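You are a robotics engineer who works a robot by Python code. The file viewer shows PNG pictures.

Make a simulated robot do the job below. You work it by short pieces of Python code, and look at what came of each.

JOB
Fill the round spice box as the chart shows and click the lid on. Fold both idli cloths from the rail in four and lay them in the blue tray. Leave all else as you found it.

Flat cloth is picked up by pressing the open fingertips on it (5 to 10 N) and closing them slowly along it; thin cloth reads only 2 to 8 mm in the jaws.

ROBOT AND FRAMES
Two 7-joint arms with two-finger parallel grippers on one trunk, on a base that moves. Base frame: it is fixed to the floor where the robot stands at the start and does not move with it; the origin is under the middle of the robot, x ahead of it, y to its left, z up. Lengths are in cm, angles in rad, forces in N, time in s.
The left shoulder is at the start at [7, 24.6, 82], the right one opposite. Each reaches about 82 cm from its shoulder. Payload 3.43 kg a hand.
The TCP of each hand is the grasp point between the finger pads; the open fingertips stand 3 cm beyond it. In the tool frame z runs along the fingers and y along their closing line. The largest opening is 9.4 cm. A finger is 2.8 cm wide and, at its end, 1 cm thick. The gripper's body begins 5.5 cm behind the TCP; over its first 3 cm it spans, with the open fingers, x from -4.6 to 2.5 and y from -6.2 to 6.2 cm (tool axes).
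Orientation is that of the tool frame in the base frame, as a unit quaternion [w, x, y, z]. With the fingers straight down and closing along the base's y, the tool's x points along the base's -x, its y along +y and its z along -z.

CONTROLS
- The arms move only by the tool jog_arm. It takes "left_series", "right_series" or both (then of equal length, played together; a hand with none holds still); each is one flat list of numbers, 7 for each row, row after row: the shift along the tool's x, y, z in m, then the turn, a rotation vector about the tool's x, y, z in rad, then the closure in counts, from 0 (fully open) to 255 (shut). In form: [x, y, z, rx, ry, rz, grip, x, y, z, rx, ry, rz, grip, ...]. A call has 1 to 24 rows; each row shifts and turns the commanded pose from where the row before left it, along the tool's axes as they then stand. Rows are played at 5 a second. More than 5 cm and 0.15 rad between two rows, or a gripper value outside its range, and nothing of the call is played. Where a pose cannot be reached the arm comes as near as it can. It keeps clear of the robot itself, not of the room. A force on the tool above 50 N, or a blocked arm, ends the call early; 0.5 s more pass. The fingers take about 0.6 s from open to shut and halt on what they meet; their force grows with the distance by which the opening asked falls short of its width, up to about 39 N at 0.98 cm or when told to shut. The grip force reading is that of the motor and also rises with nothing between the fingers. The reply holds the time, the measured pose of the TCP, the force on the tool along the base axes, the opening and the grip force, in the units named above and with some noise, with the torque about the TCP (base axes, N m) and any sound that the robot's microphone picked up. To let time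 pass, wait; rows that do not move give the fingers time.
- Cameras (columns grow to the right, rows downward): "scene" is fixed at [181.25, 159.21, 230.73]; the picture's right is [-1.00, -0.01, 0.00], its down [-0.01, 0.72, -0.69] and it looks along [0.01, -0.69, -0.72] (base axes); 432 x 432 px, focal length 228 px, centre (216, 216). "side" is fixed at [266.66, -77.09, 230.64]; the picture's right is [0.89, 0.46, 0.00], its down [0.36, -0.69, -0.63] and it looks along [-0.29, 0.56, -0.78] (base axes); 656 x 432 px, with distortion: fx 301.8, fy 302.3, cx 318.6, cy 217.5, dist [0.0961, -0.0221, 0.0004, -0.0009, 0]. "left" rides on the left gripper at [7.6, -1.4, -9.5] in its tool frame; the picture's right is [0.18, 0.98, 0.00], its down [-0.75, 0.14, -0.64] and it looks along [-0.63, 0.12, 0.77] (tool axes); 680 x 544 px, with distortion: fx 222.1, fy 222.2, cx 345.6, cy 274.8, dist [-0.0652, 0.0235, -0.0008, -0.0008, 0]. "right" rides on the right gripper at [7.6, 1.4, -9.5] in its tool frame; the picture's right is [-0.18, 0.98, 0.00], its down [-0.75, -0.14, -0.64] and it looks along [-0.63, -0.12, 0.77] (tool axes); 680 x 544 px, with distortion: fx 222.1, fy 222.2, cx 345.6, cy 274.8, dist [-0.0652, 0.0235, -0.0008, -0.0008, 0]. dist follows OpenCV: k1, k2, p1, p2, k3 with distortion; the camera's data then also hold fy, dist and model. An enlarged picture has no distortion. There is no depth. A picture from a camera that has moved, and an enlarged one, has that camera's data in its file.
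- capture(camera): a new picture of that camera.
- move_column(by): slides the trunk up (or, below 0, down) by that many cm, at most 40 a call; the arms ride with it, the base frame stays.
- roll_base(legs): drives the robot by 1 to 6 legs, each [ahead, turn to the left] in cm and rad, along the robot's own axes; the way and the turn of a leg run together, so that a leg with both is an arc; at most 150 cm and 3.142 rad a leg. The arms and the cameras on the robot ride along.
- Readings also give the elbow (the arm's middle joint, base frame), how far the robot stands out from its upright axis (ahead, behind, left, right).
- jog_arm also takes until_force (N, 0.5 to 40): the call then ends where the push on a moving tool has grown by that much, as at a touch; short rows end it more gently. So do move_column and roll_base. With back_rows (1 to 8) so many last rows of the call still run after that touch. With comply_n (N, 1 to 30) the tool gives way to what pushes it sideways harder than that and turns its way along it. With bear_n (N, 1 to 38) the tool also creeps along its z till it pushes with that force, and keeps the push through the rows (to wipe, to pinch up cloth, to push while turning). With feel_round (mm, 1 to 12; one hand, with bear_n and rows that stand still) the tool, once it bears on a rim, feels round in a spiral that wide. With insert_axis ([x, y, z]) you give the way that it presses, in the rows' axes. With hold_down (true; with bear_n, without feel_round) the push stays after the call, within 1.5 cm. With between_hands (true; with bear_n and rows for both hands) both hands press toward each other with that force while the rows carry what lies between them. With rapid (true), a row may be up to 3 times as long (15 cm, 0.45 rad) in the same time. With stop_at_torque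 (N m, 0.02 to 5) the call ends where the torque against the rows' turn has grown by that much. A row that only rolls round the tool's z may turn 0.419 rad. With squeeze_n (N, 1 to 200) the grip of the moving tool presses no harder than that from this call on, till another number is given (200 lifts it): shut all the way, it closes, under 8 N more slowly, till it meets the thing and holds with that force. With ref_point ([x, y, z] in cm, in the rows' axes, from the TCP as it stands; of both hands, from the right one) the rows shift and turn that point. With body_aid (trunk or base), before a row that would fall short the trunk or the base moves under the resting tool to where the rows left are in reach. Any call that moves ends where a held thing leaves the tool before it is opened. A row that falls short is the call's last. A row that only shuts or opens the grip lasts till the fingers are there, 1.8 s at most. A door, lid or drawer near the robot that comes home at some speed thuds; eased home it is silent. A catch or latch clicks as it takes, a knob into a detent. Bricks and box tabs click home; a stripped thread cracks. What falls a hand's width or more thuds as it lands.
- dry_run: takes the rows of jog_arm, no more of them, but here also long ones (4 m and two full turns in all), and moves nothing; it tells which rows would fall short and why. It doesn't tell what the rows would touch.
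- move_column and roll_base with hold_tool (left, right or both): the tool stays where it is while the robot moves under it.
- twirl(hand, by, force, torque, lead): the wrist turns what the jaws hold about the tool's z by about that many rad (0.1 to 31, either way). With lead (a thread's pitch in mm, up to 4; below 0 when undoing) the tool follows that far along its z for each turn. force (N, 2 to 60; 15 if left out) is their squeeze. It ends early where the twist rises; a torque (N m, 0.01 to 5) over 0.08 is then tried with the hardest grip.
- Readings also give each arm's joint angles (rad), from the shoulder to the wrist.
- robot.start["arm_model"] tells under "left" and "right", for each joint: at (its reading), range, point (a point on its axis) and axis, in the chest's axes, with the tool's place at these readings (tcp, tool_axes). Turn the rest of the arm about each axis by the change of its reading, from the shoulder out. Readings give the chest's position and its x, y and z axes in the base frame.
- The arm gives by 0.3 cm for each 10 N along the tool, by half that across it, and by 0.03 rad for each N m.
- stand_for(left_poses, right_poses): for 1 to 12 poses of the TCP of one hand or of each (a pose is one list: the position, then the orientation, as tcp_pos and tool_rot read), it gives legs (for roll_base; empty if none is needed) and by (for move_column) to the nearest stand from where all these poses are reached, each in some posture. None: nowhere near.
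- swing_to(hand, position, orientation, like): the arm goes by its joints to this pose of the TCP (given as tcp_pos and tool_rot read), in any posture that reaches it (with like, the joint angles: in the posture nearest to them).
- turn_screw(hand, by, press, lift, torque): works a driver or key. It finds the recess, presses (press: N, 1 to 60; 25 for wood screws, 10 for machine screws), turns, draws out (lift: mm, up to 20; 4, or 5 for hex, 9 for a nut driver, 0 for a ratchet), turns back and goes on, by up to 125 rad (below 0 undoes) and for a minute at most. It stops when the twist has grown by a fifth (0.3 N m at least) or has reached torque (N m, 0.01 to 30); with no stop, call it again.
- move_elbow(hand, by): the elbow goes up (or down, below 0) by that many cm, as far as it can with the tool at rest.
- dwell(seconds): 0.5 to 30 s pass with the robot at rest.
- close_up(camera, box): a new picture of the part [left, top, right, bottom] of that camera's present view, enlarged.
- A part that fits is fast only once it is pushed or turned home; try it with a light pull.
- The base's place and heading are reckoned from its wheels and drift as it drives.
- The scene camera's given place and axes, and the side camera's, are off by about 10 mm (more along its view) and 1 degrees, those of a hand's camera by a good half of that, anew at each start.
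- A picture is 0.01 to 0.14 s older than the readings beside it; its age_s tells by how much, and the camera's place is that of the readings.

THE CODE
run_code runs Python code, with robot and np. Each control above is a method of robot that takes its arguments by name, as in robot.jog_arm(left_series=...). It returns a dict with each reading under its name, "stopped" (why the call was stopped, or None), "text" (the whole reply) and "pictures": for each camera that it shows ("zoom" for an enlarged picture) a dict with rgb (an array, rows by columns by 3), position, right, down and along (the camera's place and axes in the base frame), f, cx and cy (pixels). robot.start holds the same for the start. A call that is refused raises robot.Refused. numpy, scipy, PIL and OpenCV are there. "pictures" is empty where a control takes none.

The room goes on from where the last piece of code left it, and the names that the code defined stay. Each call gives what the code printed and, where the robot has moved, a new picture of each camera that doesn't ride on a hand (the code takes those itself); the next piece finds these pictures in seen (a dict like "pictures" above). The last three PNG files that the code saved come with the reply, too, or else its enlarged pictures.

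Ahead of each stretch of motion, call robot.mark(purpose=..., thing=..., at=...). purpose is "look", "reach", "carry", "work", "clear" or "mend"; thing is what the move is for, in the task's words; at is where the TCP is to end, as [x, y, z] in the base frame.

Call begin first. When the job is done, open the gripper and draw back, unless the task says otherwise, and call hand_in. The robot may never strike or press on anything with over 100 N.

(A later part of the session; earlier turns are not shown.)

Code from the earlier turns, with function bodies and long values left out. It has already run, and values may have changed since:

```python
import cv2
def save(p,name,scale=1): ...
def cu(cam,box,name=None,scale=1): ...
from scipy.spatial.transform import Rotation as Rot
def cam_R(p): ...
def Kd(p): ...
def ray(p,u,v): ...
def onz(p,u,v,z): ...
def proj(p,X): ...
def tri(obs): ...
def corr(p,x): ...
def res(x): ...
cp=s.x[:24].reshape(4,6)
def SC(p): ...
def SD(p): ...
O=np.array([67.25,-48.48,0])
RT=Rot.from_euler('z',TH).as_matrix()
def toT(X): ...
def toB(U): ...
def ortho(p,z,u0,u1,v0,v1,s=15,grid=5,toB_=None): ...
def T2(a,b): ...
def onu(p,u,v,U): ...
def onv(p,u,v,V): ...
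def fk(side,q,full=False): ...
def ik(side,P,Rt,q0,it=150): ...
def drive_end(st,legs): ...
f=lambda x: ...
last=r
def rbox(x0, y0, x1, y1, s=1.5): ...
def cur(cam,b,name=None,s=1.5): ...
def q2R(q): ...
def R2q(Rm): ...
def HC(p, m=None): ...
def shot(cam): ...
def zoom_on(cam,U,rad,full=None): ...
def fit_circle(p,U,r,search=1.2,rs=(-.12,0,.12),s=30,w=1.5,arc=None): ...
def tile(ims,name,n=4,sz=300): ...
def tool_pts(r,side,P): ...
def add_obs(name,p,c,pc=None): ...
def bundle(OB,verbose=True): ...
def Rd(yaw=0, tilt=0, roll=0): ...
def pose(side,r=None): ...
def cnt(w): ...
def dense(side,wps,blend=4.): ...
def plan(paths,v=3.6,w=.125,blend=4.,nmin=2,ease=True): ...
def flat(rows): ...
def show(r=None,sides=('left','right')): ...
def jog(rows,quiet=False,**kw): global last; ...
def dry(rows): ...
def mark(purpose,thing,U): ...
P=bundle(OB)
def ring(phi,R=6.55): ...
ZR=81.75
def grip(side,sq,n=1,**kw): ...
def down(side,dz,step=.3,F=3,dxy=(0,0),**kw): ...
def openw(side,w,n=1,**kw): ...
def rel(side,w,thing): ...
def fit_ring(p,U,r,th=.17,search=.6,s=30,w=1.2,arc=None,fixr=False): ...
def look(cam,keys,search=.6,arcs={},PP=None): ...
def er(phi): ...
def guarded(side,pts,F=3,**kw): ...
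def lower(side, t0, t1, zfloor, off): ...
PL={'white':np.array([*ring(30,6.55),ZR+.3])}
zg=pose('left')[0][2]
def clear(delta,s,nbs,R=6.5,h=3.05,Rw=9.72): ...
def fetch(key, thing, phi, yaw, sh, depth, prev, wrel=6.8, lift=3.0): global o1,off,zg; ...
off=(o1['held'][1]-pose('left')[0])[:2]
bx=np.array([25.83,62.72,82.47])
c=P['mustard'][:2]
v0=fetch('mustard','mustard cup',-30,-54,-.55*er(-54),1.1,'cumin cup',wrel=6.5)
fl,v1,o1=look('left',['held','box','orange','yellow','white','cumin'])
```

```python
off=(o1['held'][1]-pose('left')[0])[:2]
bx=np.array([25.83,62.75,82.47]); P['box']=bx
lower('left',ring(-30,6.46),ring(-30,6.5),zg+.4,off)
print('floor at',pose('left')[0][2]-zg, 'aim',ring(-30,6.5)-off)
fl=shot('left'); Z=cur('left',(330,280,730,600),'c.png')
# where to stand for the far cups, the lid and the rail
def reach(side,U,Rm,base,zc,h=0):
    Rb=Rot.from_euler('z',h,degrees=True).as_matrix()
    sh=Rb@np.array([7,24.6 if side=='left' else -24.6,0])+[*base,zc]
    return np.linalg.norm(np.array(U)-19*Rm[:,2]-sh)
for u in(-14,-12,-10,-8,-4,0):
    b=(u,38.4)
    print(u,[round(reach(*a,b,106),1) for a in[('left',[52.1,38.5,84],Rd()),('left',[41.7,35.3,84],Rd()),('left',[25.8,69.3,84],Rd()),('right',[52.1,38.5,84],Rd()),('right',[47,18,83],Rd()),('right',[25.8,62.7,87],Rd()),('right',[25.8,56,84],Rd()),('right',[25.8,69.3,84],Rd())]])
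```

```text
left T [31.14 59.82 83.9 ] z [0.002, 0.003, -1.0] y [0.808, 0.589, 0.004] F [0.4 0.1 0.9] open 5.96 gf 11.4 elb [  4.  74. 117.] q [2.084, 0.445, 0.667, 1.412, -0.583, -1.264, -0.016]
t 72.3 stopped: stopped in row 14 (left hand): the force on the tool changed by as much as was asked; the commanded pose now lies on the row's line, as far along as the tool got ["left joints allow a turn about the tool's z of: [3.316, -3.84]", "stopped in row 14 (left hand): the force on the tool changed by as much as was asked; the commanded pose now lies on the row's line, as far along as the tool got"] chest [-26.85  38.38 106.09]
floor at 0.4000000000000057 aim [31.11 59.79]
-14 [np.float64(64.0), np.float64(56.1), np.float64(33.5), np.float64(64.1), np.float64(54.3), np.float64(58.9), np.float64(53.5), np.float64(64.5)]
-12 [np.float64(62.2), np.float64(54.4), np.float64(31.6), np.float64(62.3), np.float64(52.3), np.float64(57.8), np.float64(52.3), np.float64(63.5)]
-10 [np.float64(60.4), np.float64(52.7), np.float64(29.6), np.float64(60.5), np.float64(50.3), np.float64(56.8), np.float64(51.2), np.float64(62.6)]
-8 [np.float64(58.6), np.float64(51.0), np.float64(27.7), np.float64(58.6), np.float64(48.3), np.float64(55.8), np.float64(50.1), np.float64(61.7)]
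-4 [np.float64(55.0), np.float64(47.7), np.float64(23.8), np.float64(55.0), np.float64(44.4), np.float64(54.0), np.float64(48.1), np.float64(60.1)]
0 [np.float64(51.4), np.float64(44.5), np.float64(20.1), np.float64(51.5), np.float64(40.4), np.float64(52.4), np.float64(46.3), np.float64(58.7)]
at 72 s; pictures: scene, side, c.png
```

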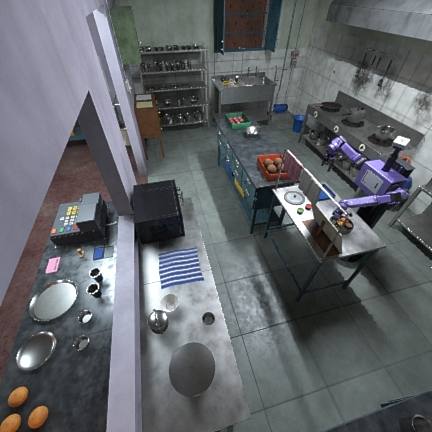

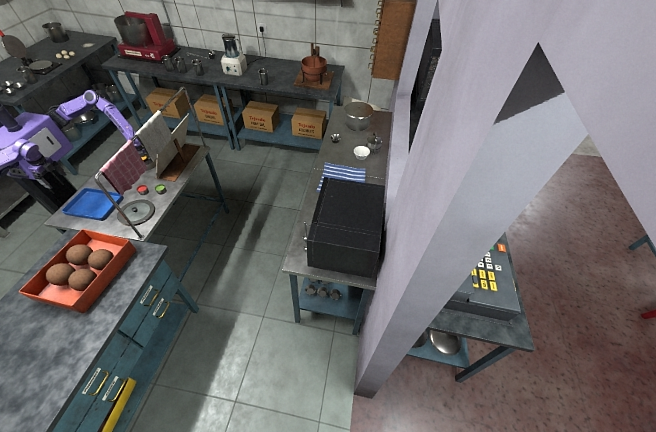

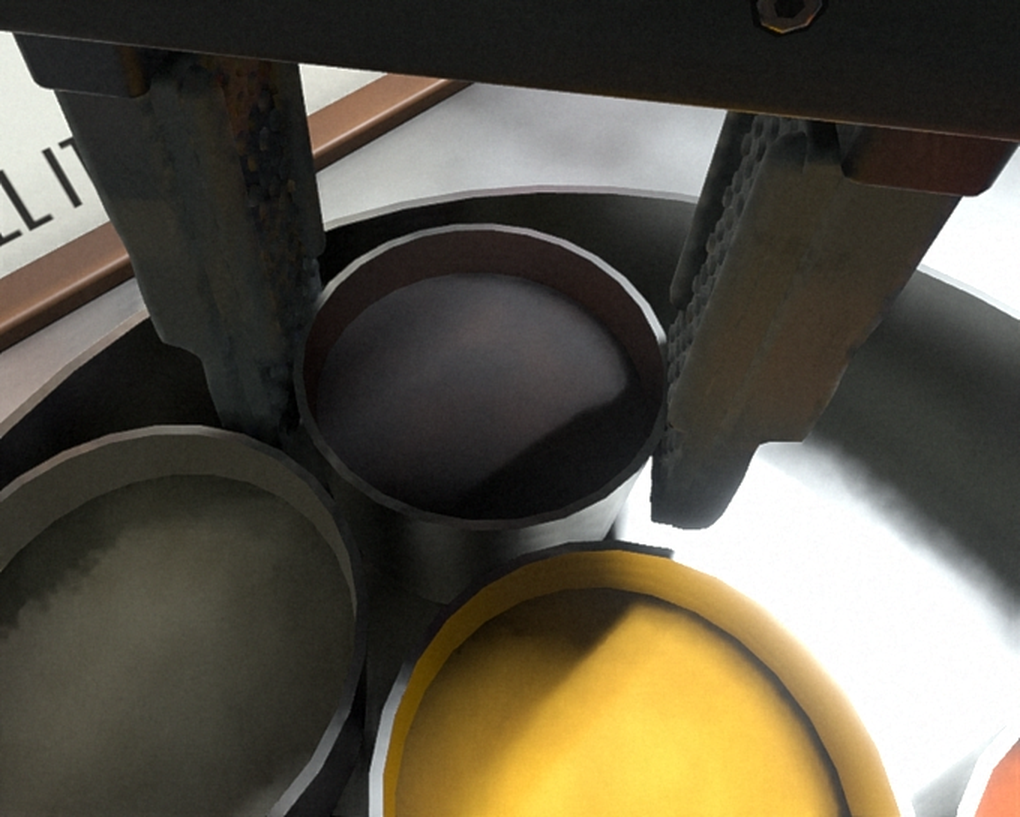

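```python
PL['mustard']=np.array([*ring(-30,6.5),ZR+.35]); P['mustard']=PL['mustard']
rel('left',6.5,'mustard cup')
p0,_=pose('left'); rd=P['red']
mark('reach','chilli cup',[rd[0],rd[1],90])
jog(plan({'left':[(p0+[0,0,3],None,6.5),(p0+[0,0,6.5],None,7.2),([rd[0]-17,rd[1],90],Rd(-54),7.8)]},blend=3.5,v=3.2))
last=robot.roll_base(legs=[[17,0]]); show()
fl,v1,o1=look('left',['red','green'],search=1.0); fr,v2,o2=look('right',['lid'],search=1.0); tile(v1+v2,'a.png',3,400); save(np.rot90(fl['rgb'],2),'b.png',1.5); save(np.rot90(fr['rgb'],2),'c.png',1.5)
```

```text
left T [24.67 35.29 90.04] z [-0.001, -0.002, -1.0] y [0.807, 0.591, -0.002] F [ 0.3 -0.5 -0.3] open 7.84 gf 0.0 elb [  5.  59. 121.] q [2.185, -0.059, 0.84, 1.335, -0.323, -1.342, 0.375]
t 75.7 stopped: None ["left joints allow a turn about the tool's z of: [4.363, -1.571]"] chest [-26.84  38.36 106.07]
left T [41.94 35.5  90.07] z [0.002, -0.001, -1.0] y [0.807, 0.591, 0.001] F [-0.2  0.1  0.8] open 7.84 gf 0.0 elb [ 22.  60. 121.] q [2.185, -0.059, 0.84, 1.333, -0.323, -1.34, 0.374]
right T [ 35.25  12.21 108.01] z [-0.001, 0.004, -1.0] y [-0.004, 1.0, 0.004] F [-0.3 -0.   0.4] open 9.4 gf 0.1 elb [ 10.  -9. 119.] q [2.429, 1.005, 1.148, 1.82, -0.276, -2.22, 1.567]
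t 77.8 stopped: None [] chest [ -9.63  38.56 106.07]
left red [42.03 35.38 81.74] 3.09 d [0.33 0.05]
left green [52.55 38.56 81.74] 3.1 d [0.42 0.06]
right lid [47.27 18.1  79.33] 10.33 d [0.3  0.02]
at 78 s; pictures: scene, side, a.png, b.png, c.png
```

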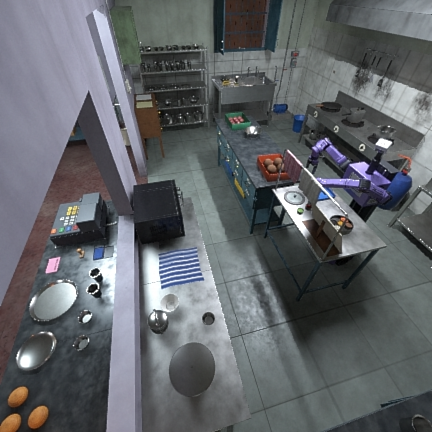

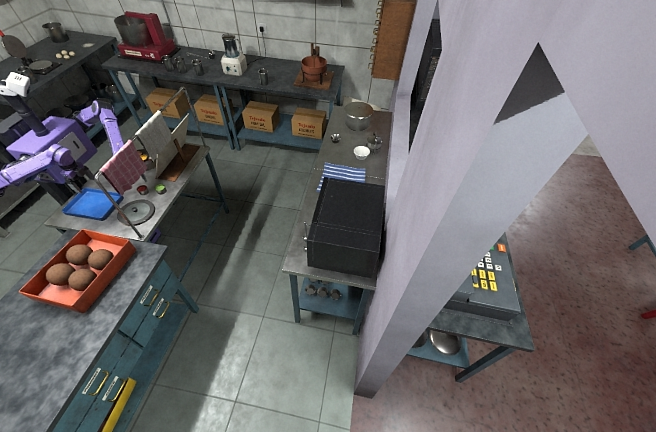

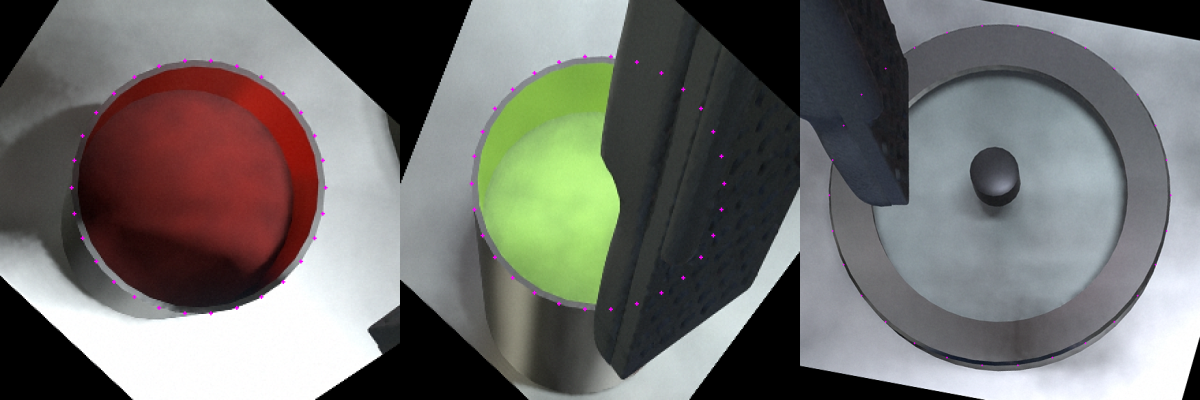

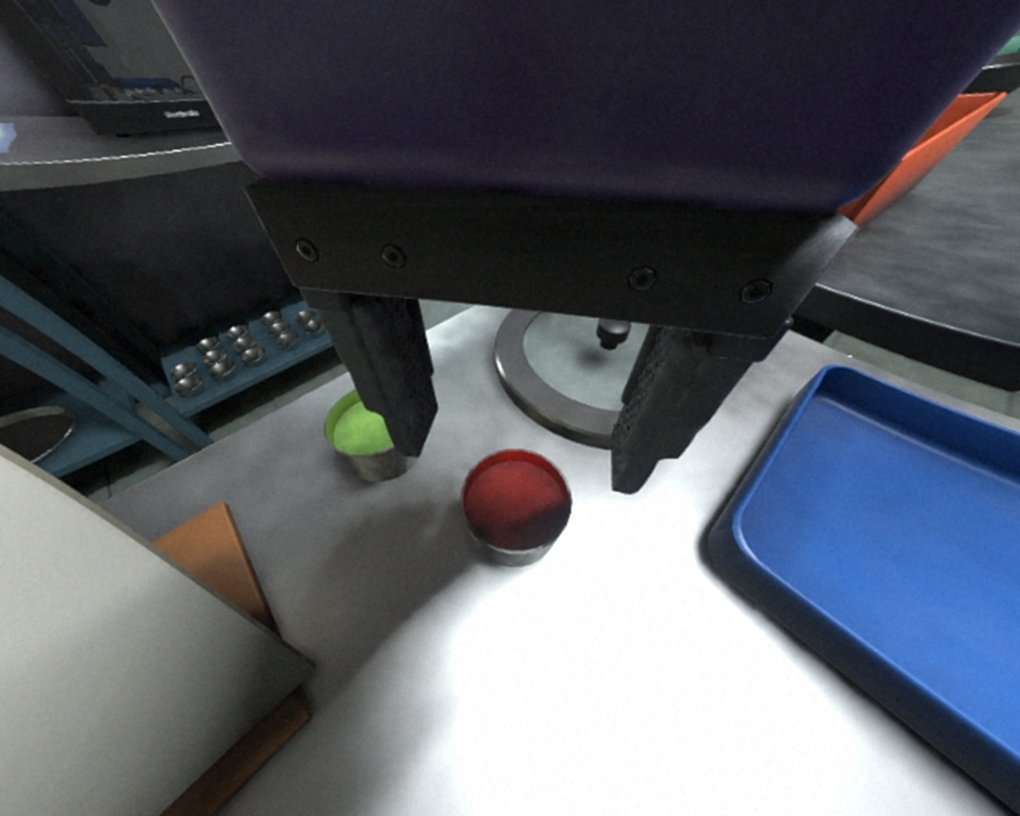

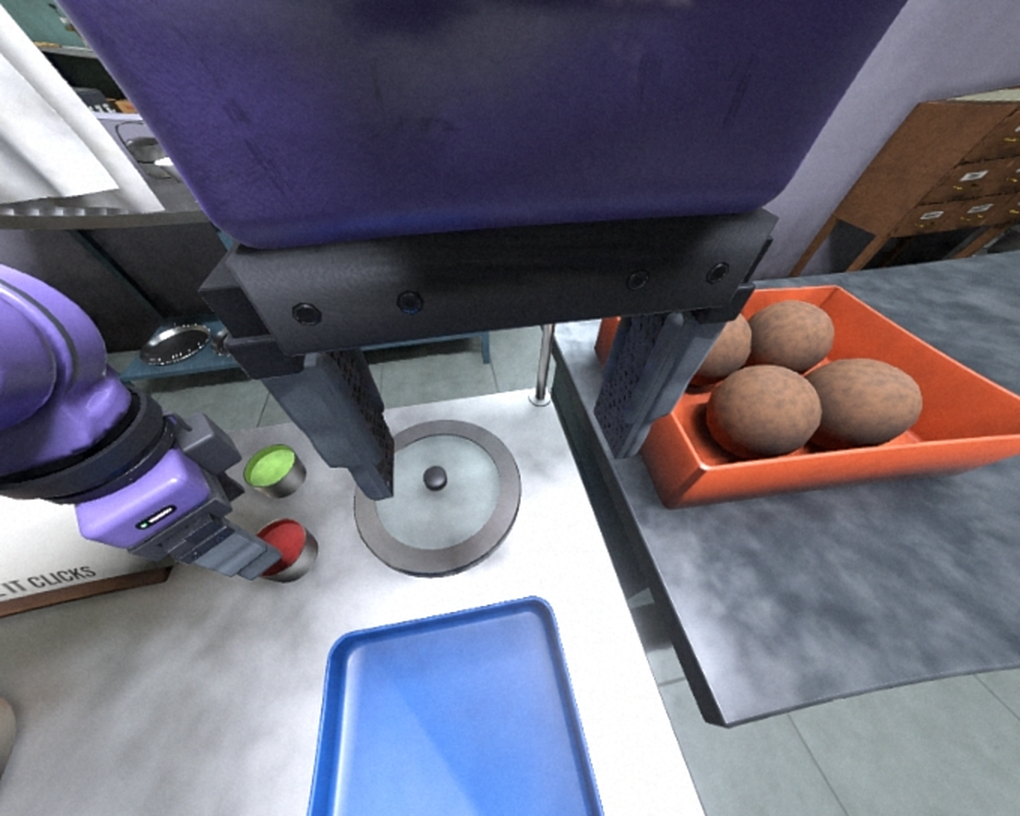

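```python
DR=np.zeros(3)
def shift_frame(du,dv):
    global O,DR
    d=RT@np.array([du,dv,0]); O=O+d; DR=DR+d
def SC(p): q=corr(p,cp[0]); q['position']=q['position']+DR; return q
def SD(p): q=corr(p,cp[1]); q['position']=q['position']+DR; return q
shift_frame(.33,.04)
c=P['red'][:2]-.82*er(126); zg=ZR-.9+3
mark('reach','chilli cup',[*c,zg])
jog(plan({'left':[([*c,zg],Rd(-54),7.5)]},v=2.5))
fl,v0,o0=look('left',['red']); print((o0['red'][1]-pose('left')[0])[:2]@np.array([er(126),er(36)]).T)
grip('left',14); assert 5.7<last['left_opening']<6.3
p,_=pose('left'); zg=p[2]; s_=(o0['red'][1]-p)[:2]@er(126); off=s_*er(90)
t=ring(-90,6.47)-off
rows=plan({'left':[(p+[0,0,7],Rd(-54)),([*t,zg+7.3],Rd(-90)),([*t,zg+5.5],Rd(-90))]},blend=2.5); dry(rows)
```

```text
left T [42.21 34.64 83.82] z [-0.001, -0.002, -1.0] y [0.807, 0.591, -0.002] F [ 0.2 -0.2  0.4] open 7.55 gf 0.0 elb [ 23.  58. 118.] q [2.066, -0.127, 0.778, 1.276, -0.387, -1.227, 0.339]
t 79.2 stopped: None ["left joints allow a turn about the tool's z of: [3.84, -1.571]"] chest [ -9.89  38.51 106.07]
left red [41.67 35.35 81.74] 3.1 d [-0.03  0.02]
[ 0.9  -0.02]
left T [42.24 34.62 83.77] z [-0.001, -0.002, -1.0] y [0.807, 0.591, -0.002] F [0.3 0.3 1.2] open 6.14 gf 11.5 elb [ 23.  58. 118.] q [2.065, -0.129, 0.778, 1.274, -0.387, -1.227, 0.339]
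t 80.7 stopped: None ["left joints allow a turn about the tool's z of: [3.84, -1.571]"] chest [ -9.89  38.51 106.07]
12 rows: every row is in reach
at 81 s; pictures: scene, side, 172_zoom.png
```

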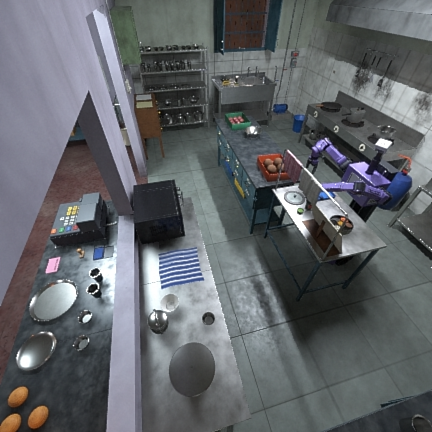

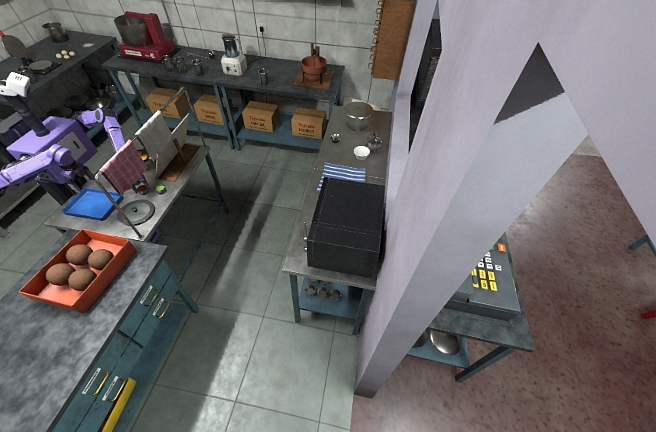

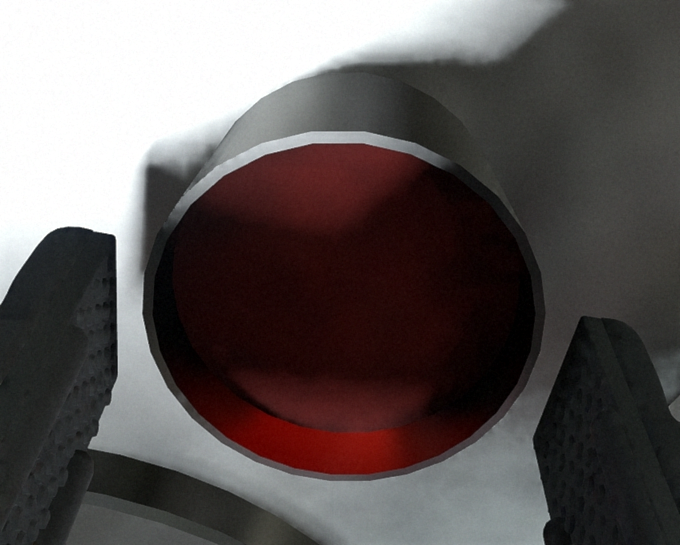

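```python
mark('carry','chilli cup',[*t,zg+.4])
jog(rows)
P['held']=pose('left')[0]+[*off,ZR-zg]
fl,v1,o1=look('left',['held','box','orange','yellow','mustard','white','cumin']); tile(v1,'b.png',4,300); save(np.rot90(fl['rgb'],2),'c.png',1.5)
```

```text
left T [25.95 55.38 89.37] z [-0.004, 0.005, -1.0] y [1.0, -0.003, -0.004] F [ 0.5  0.1 -0.4] open 6.14 gf 11.3 elb [ 11.  81. 124.] q [2.548, 0.735, 0.674, 2.335, -0.77, -1.25, -0.082]
t 83.5 stopped: None ["left joints allow a turn about the tool's z of: [3.316, -4.189]"] chest [ -9.84  38.47 106.1 ]
left held [26.08 56.42 87.35] 3.05 d [0.13 0.12]
left box [26.   62.88 82.47] 10.0 d [0.17 0.13]
left orange [20.29 59.49 82.1 ] 3.12 d [ 0.1  -0.01]
left yellow [25.92 62.75 82.05] 3.12 d [ 0.14 -0.  ]
left mustard [31.66 59.6  82.1 ] 3.11 d [0.2 0.1]
left white [31.62 66.12 82.05] 3.11 d [0.17 0.09]
left cumin [20.36 65.89 82.1 ] 3.09 d [ 0.15 -0.08]
at 84 s; pictures: scene, side, b.png, c.png
```

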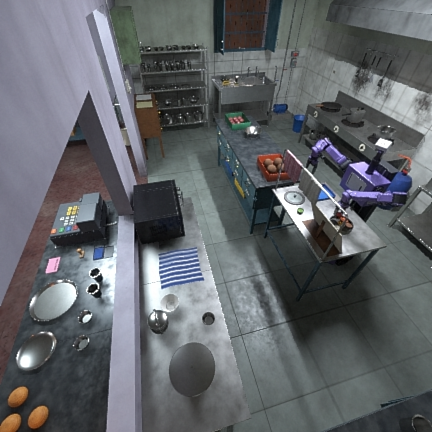

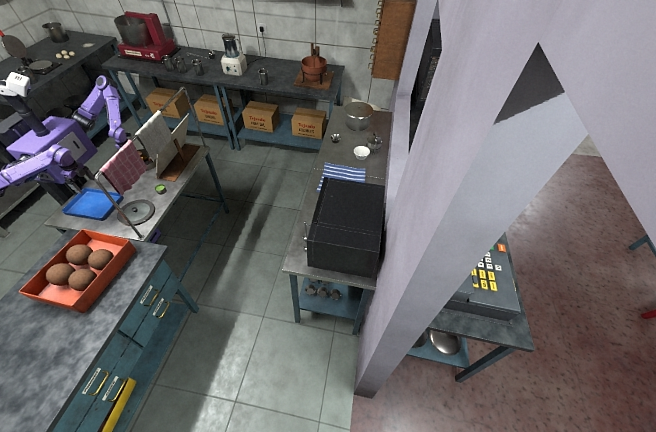

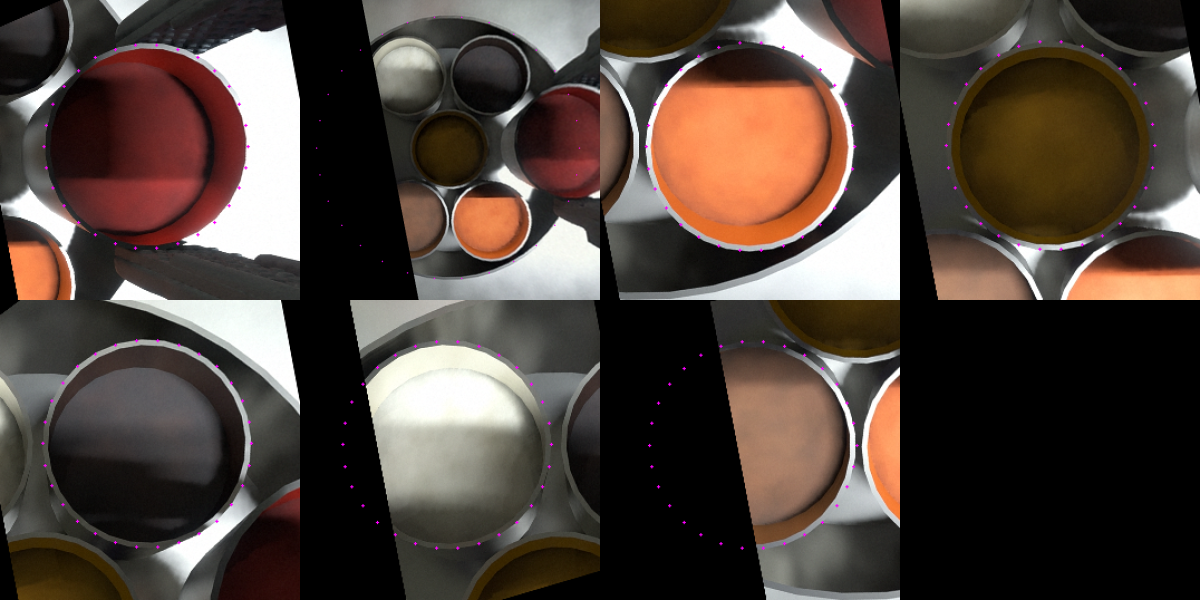

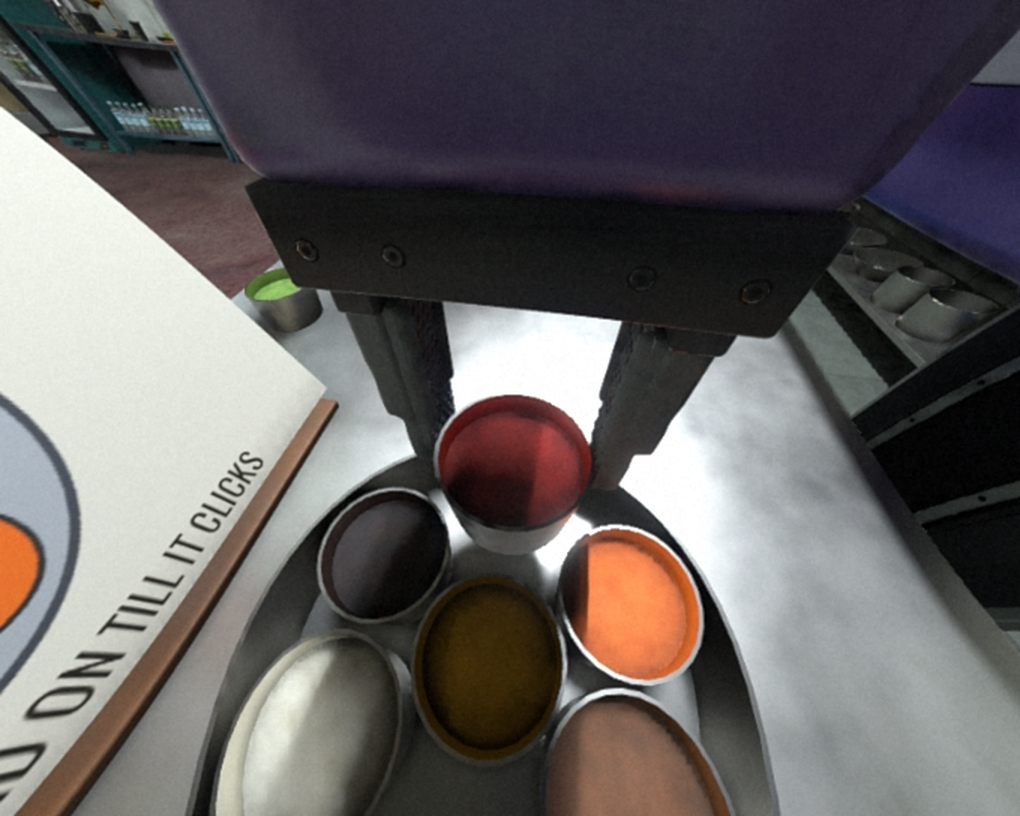

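```python
off=(o1['held'][1]-pose('left')[0])[:2]
lower('left',np.array([26.0,56.35]),np.array([26.0,56.37]),zg+.4,off)
print('floor at',pose('left')[0][2]-zg, 'aim',np.array([26.0,56.37])-off)
fl=shot('left'); Z=cur('left',(330,330,730,650),'c.png')
```

```text
left T [25.86 55.36 84.16] z [-0.002, 0.006, -1.0] y [1.0, -0.003, -0.002] F [-0.2 -0.   0.8] open 6.14 gf 11.1 elb [ 14.  80. 122.] q [2.416, 0.686, 0.63, 2.334, -0.967, -1.112, -0.04]
t 87.0 stopped: stopped in row 14 (left hand): the force on the tool changed by as much as was asked; the commanded pose now lies on the row's line, as far along as the tool got ["left joints allow a turn about the tool's z of: [3.142, -4.538]", "stopped in row 14 (left hand): the force on the tool changed by as much as was asked; the commanded pose now lies on the row's line, as far along as the tool got"] chest [ -9.9   38.52 106.06]
floor at 0.39000000000000057 aim [25.87 55.33]
at 87 s; pictures: scene, side, c.png
```

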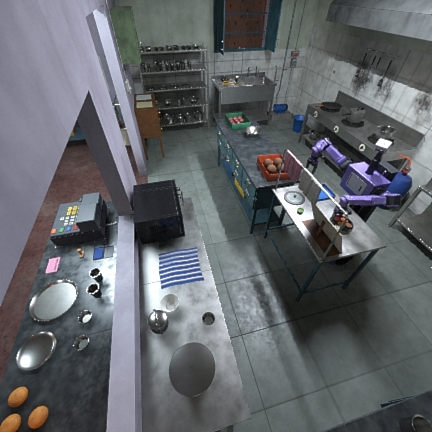

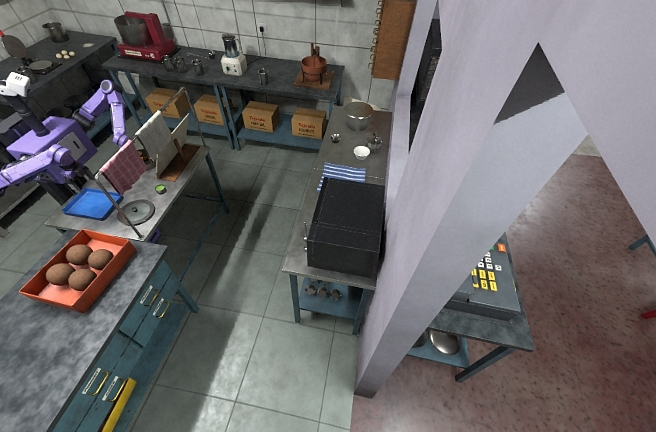

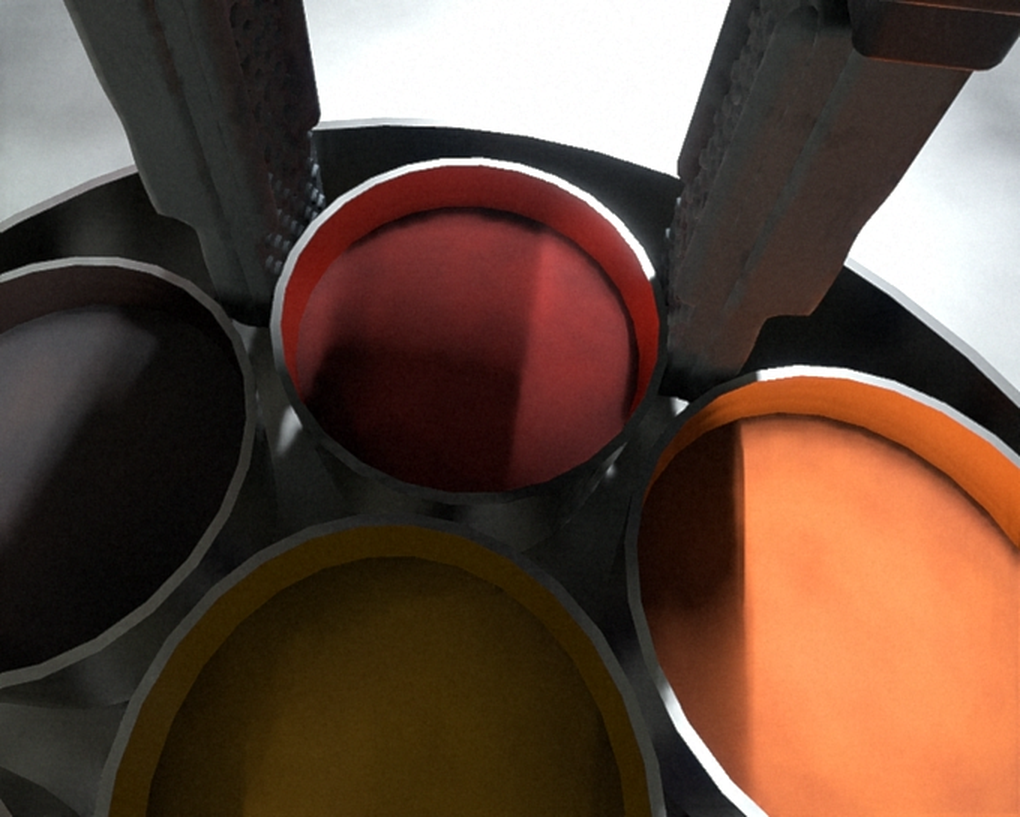

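```python
PL['red']=np.array([25.9,56.35,ZR+.35]); P['red']=PL['red']
rel('left',6.5,'chilli cup')
p0,_=pose('left'); yaw=-15; c=P['green'][:2]+[.08,0]+.87*er(180+yaw); zg=ZR-.9+3
mark('reach','fennel cup',[*c,zg])
rows=plan({'left':[(p0+[0,0,2.5],None,6.5),(p0+[0,0,6],None,7.2),([c[0]-7,c[1]+1,88],Rd(yaw),8.0),([*c,86.3],Rd(yaw),8.0),([*c,zg],Rd(yaw),7.6)]},blend=3,v=3.2)
dry(rows); jog(rows)
fl,v0,o0=look('left',['green']); print((o0['green'][1]-pose('left')[0])[:2]@np.array([er(180+yaw),er(90+yaw)]).T)
tile(v0,'a.png',1,400); B2=cu('side',[95,120,205,230],'b.png',1.5)
```

```text
17 rows: every row is in reach
left T [51.3  38.71 83.99] z [0.0, -0.006, -1.0] y [0.262, 0.965, -0.006] F [ 0.4  0.1 -0.2] open 7.7 gf 0.0 elb [ 24.  56. 113.] q [1.901, -0.199, 0.62, 0.806, -0.155, -1.415, 0.756]
t 91.4 stopped: None ["left joints allow a turn about the tool's z of: [4.014, -2.443]"] chest [ -9.89  38.51 106.03]
left green [52.21 38.53 81.74] 3.11 d [0.07 0.03]
[-0.92  0.05]
at 91 s; pictures: scene, side, a.png, b.png
```

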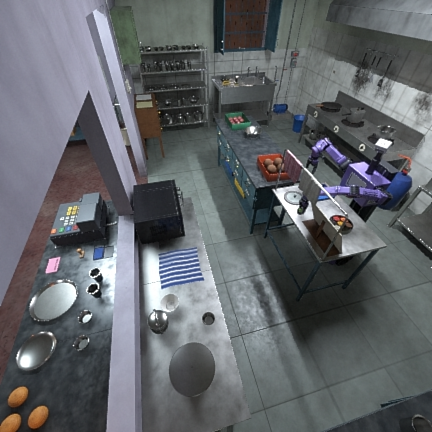

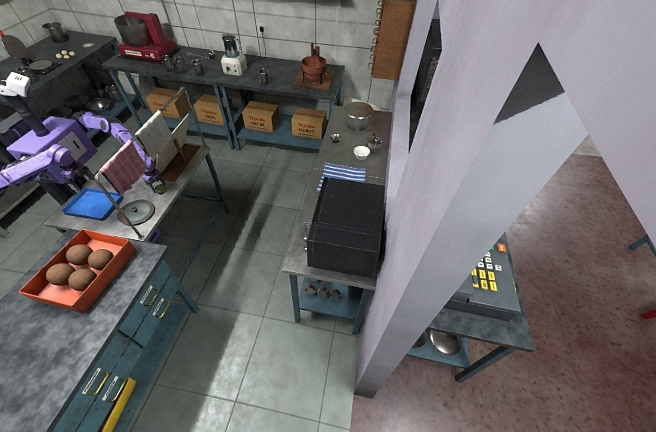

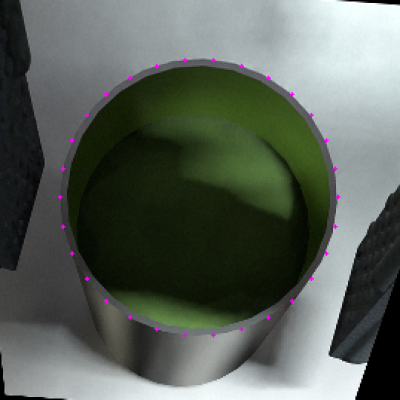

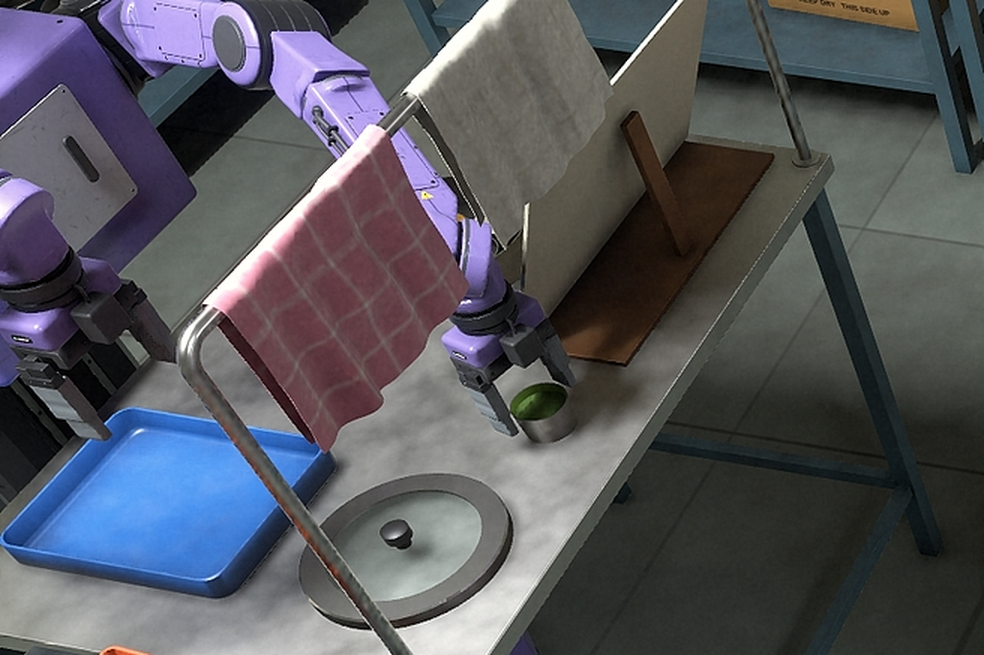

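```python
grip('left',14); assert 5.7<last['left_opening']<6.3
p,_=pose('left'); zg=p[2]; s_=(o0['green'][1]-p)[:2]@er(180+yaw); off=s_*er(90)
bx=np.array([25.9,62.8,82.47]); P['box']=bx
t=ring(90,6.45)-off
rows=plan({'left':[(p+[-.5,0,2.5],Rd(yaw)),([38,41,zg+7],Rd(-35)),([t[0],t[1]-3,zg+7.3],Rd(-90)),([*t,zg+7],Rd(-90)),([*t,zg+5.5],Rd(-90))]},blend=4); dry(rows)
mark('carry','fennel cup',[*t,zg+.4])
jog(rows)
P['held']=pose('left')[0]+[*off,ZR-zg]
fl,v1,o1=look('left',['held','box','white','cumin','yellow','red']); tile(v1,'b.png',3,400); save(np.rot90(fl['rgb'],2),'c.png',1.5)
```

```text
left T [51.33 38.74 83.94] z [-0.001, -0.004, -1.0] y [0.262, 0.965, -0.004] F [ 0.1 -0.2  0.3] open 5.96 gf 12.1 elb [ 24.  56. 113.] q [1.899, -0.201, 0.618, 0.803, -0.154, -1.417, 0.756]
t 93.3 stopped: None ["left joints allow a turn about the tool's z of: [4.014, -2.443]"] chest [ -9.89  38.51 106.03]
16 rows: every row is in reach
left T [25.78 70.14 89.39] z [0.002, 0.001, -1.0] y [1.0, 0.001, 0.002] F [ 0.4 -0.3 -0.6] open 5.92 gf 12.4 elb [  0.  92. 108.] q [2.77, 1.496, 0.435, 2.351, -0.867, -1.902, -0.161]
t 97.0 stopped: None ["left joints allow a turn about the tool's z of: [2.793, -3.142]"] chest [ -9.88  38.55 106.09]
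left held [25.87 69.38 87.2 ] 3.08 d [0.09 0.14]
left box [26.04 62.54 82.47] 10.01 d [ 0.14 -0.26]
left white [31.63 65.89 82.05] 3.16 d [ 0.17 -0.14]
left cumin [20.19 65.78 82.1 ] 3.0 d [-0.01 -0.19]
left yellow [25.95 62.57 82.05] 3.17 d [ 0.17 -0.18]
left red [26.   56.29 82.1 ] 3.07 d [ 0.1  -0.06]
at 97 s; pictures: scene, side, b.png, c.png
```

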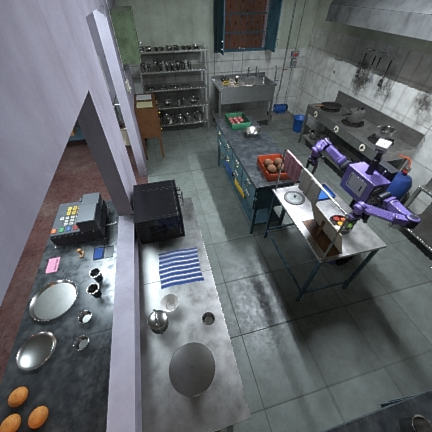

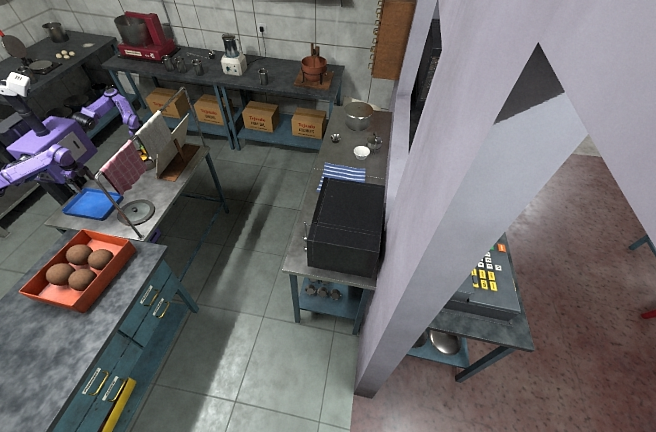

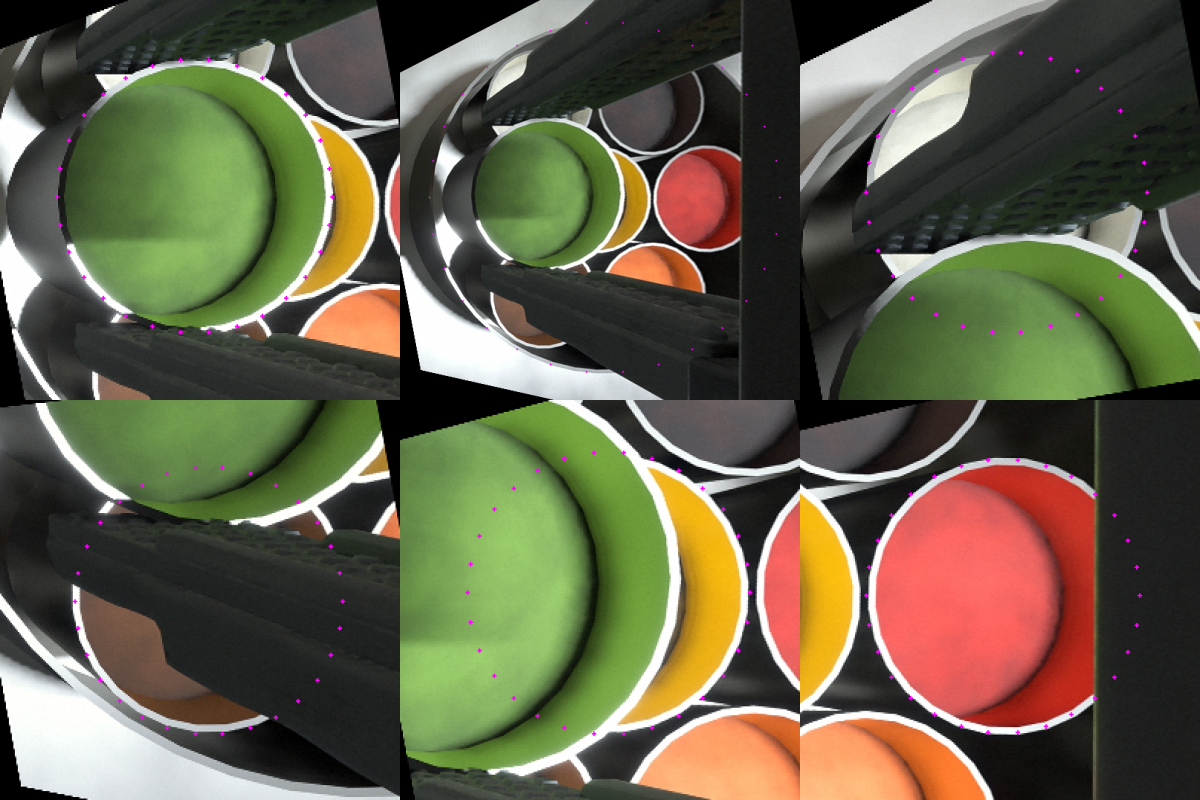

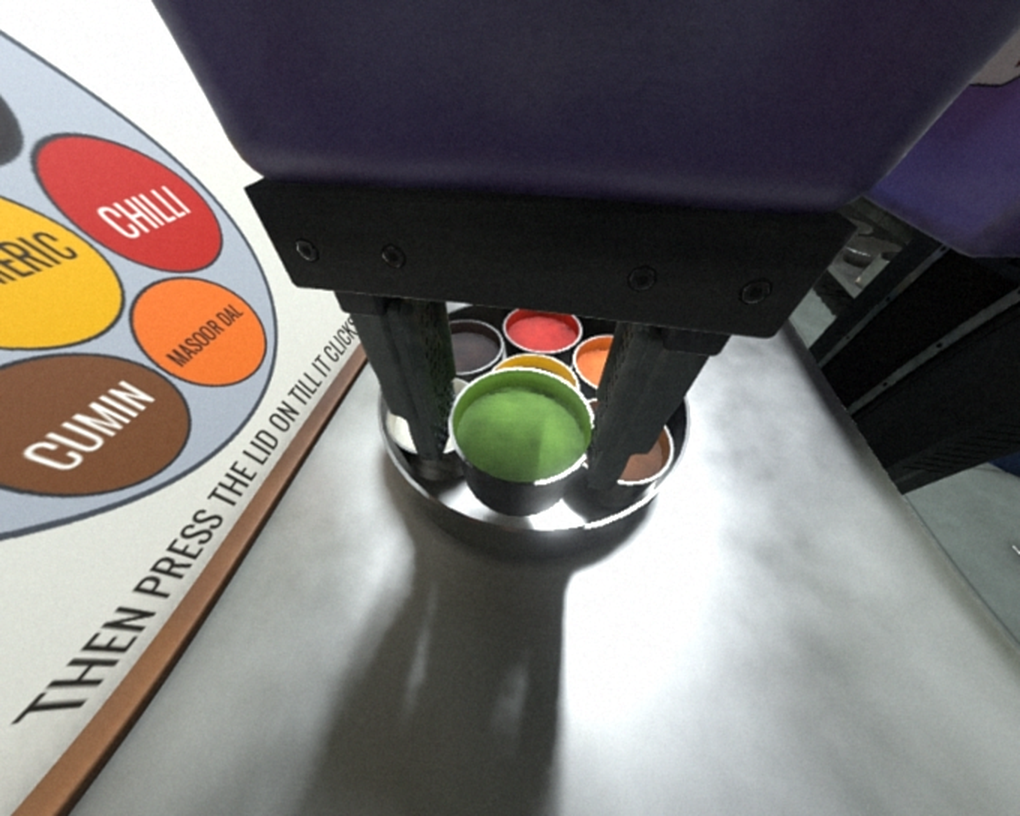

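```python
t=np.array([25.88,69.97])
lower('left',t,t,zg+.4,np.zeros(2))
print('floor at',pose('left')[0][2]-zg)
fl=shot('left'); Z=cur('left',(330,280,730,600),'c.png')
```

```text
left T [25.91 69.96 85.74] z [0.0, 0.0, -1.0] y [1.0, 0.001, 0.0] F [ 0.1 -0.8 -0.8] open 5.92 gf 11.7 elb [  1.  92. 108.] q [2.594, 1.487, 0.485, 2.349, -1.012, -1.777, -0.209]
t 99.5 stopped: stopped in row 10 (left hand): the force on the tool changed by as much as was asked; the commanded pose now lies on the row's line, as far along as the tool got ["left joints allow a turn about the tool's z of: [2.793, -5.236]", "stopped in row 10 (left hand): the force on the tool changed by as much as was asked; the commanded pose now lies on the row's line, as far along as the tool got"] chest [ -9.89  38.53 106.05]
floor at 1.7999999999999972
at 99 s; pictures: scene, side, c.png
```

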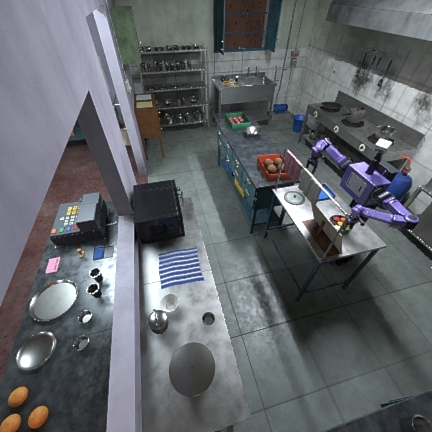

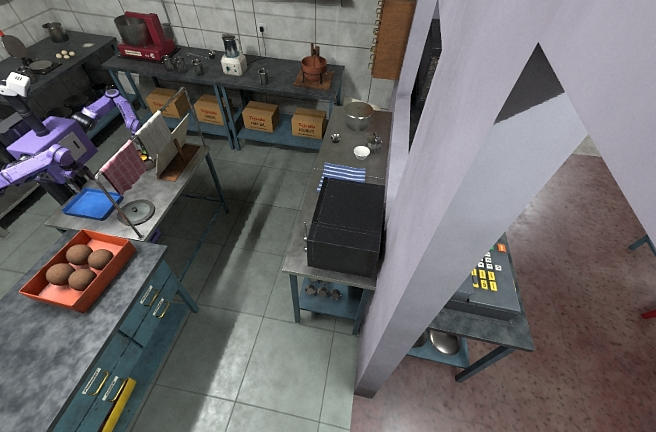

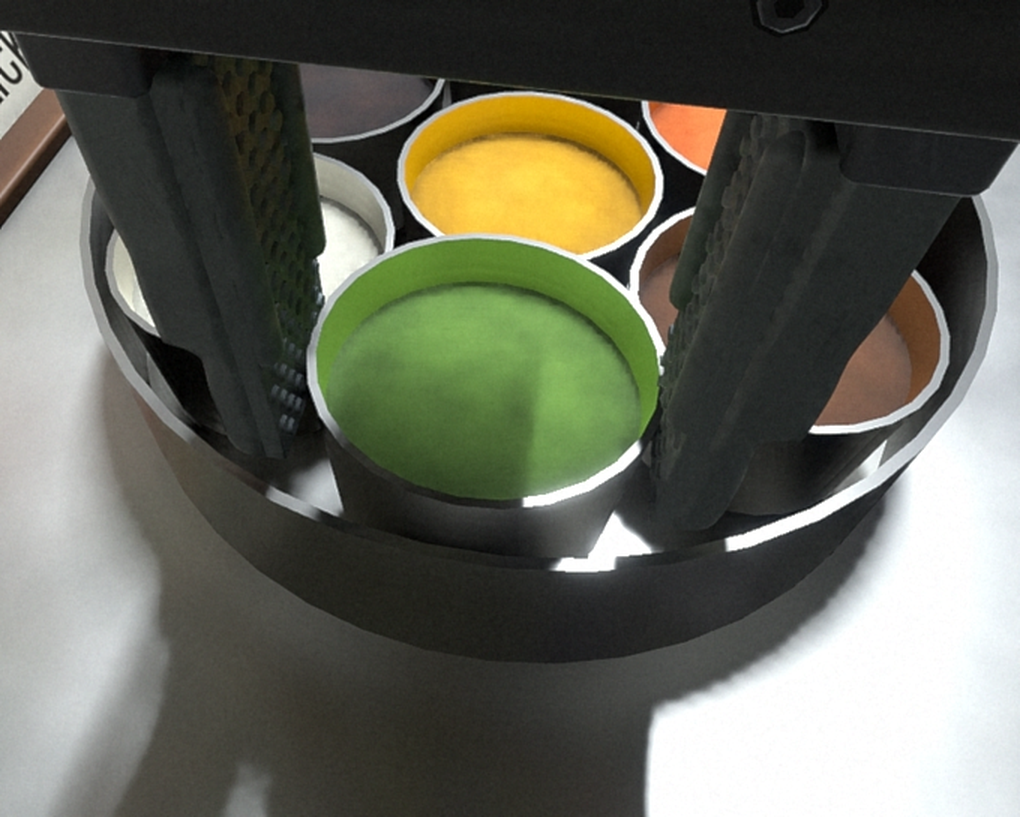

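```python
P['held']=pose('left')[0]+[0,-.85,ZR-zg]
fl,v1,o1=look('left',['held','box','white','cumin','yellow']); tile(v1,'b.png',3,400)
Z['cam']='left'
im=ortho(HC(Z),82.47,15,37,58,76,45,0)
def mk(im,U,u1,v1,s,col=(255,0,0),r=2): cv2.circle(im,(int(round((v1-U[1])*s)),int(round((u1-U[0])*s))),r,col,-1)
p,Rm=pose('left')
for sx in(-1.36,1.36):
    for sy in(-3.98,-3.03,3.03,3.98): mk(im,p+Rm@[sx,sy,3],37,76,45)
for a in range(0,180,3): mk(im,np.r_[o1['box'][1][:2]+9.82*er(a)],37,76,45,(0,255,255),1)
save(im,'a.png')
```

```text
left held [26.   69.26 83.55] 3.04 d [0.09 0.16]
left box [26.08 62.57 82.47] 9.94 d [ 0.18 -0.23]
left white [31.68 65.86 82.05] 3.14 d [ 0.23 -0.17]
left cumin [20.32 65.7  82.1 ] 3.12 d [ 0.12 -0.27]
left yellow [25.95 62.43 82.05] 3.12 d [ 0.17 -0.32]
at 99 s; pictures: b.png, a.png
```

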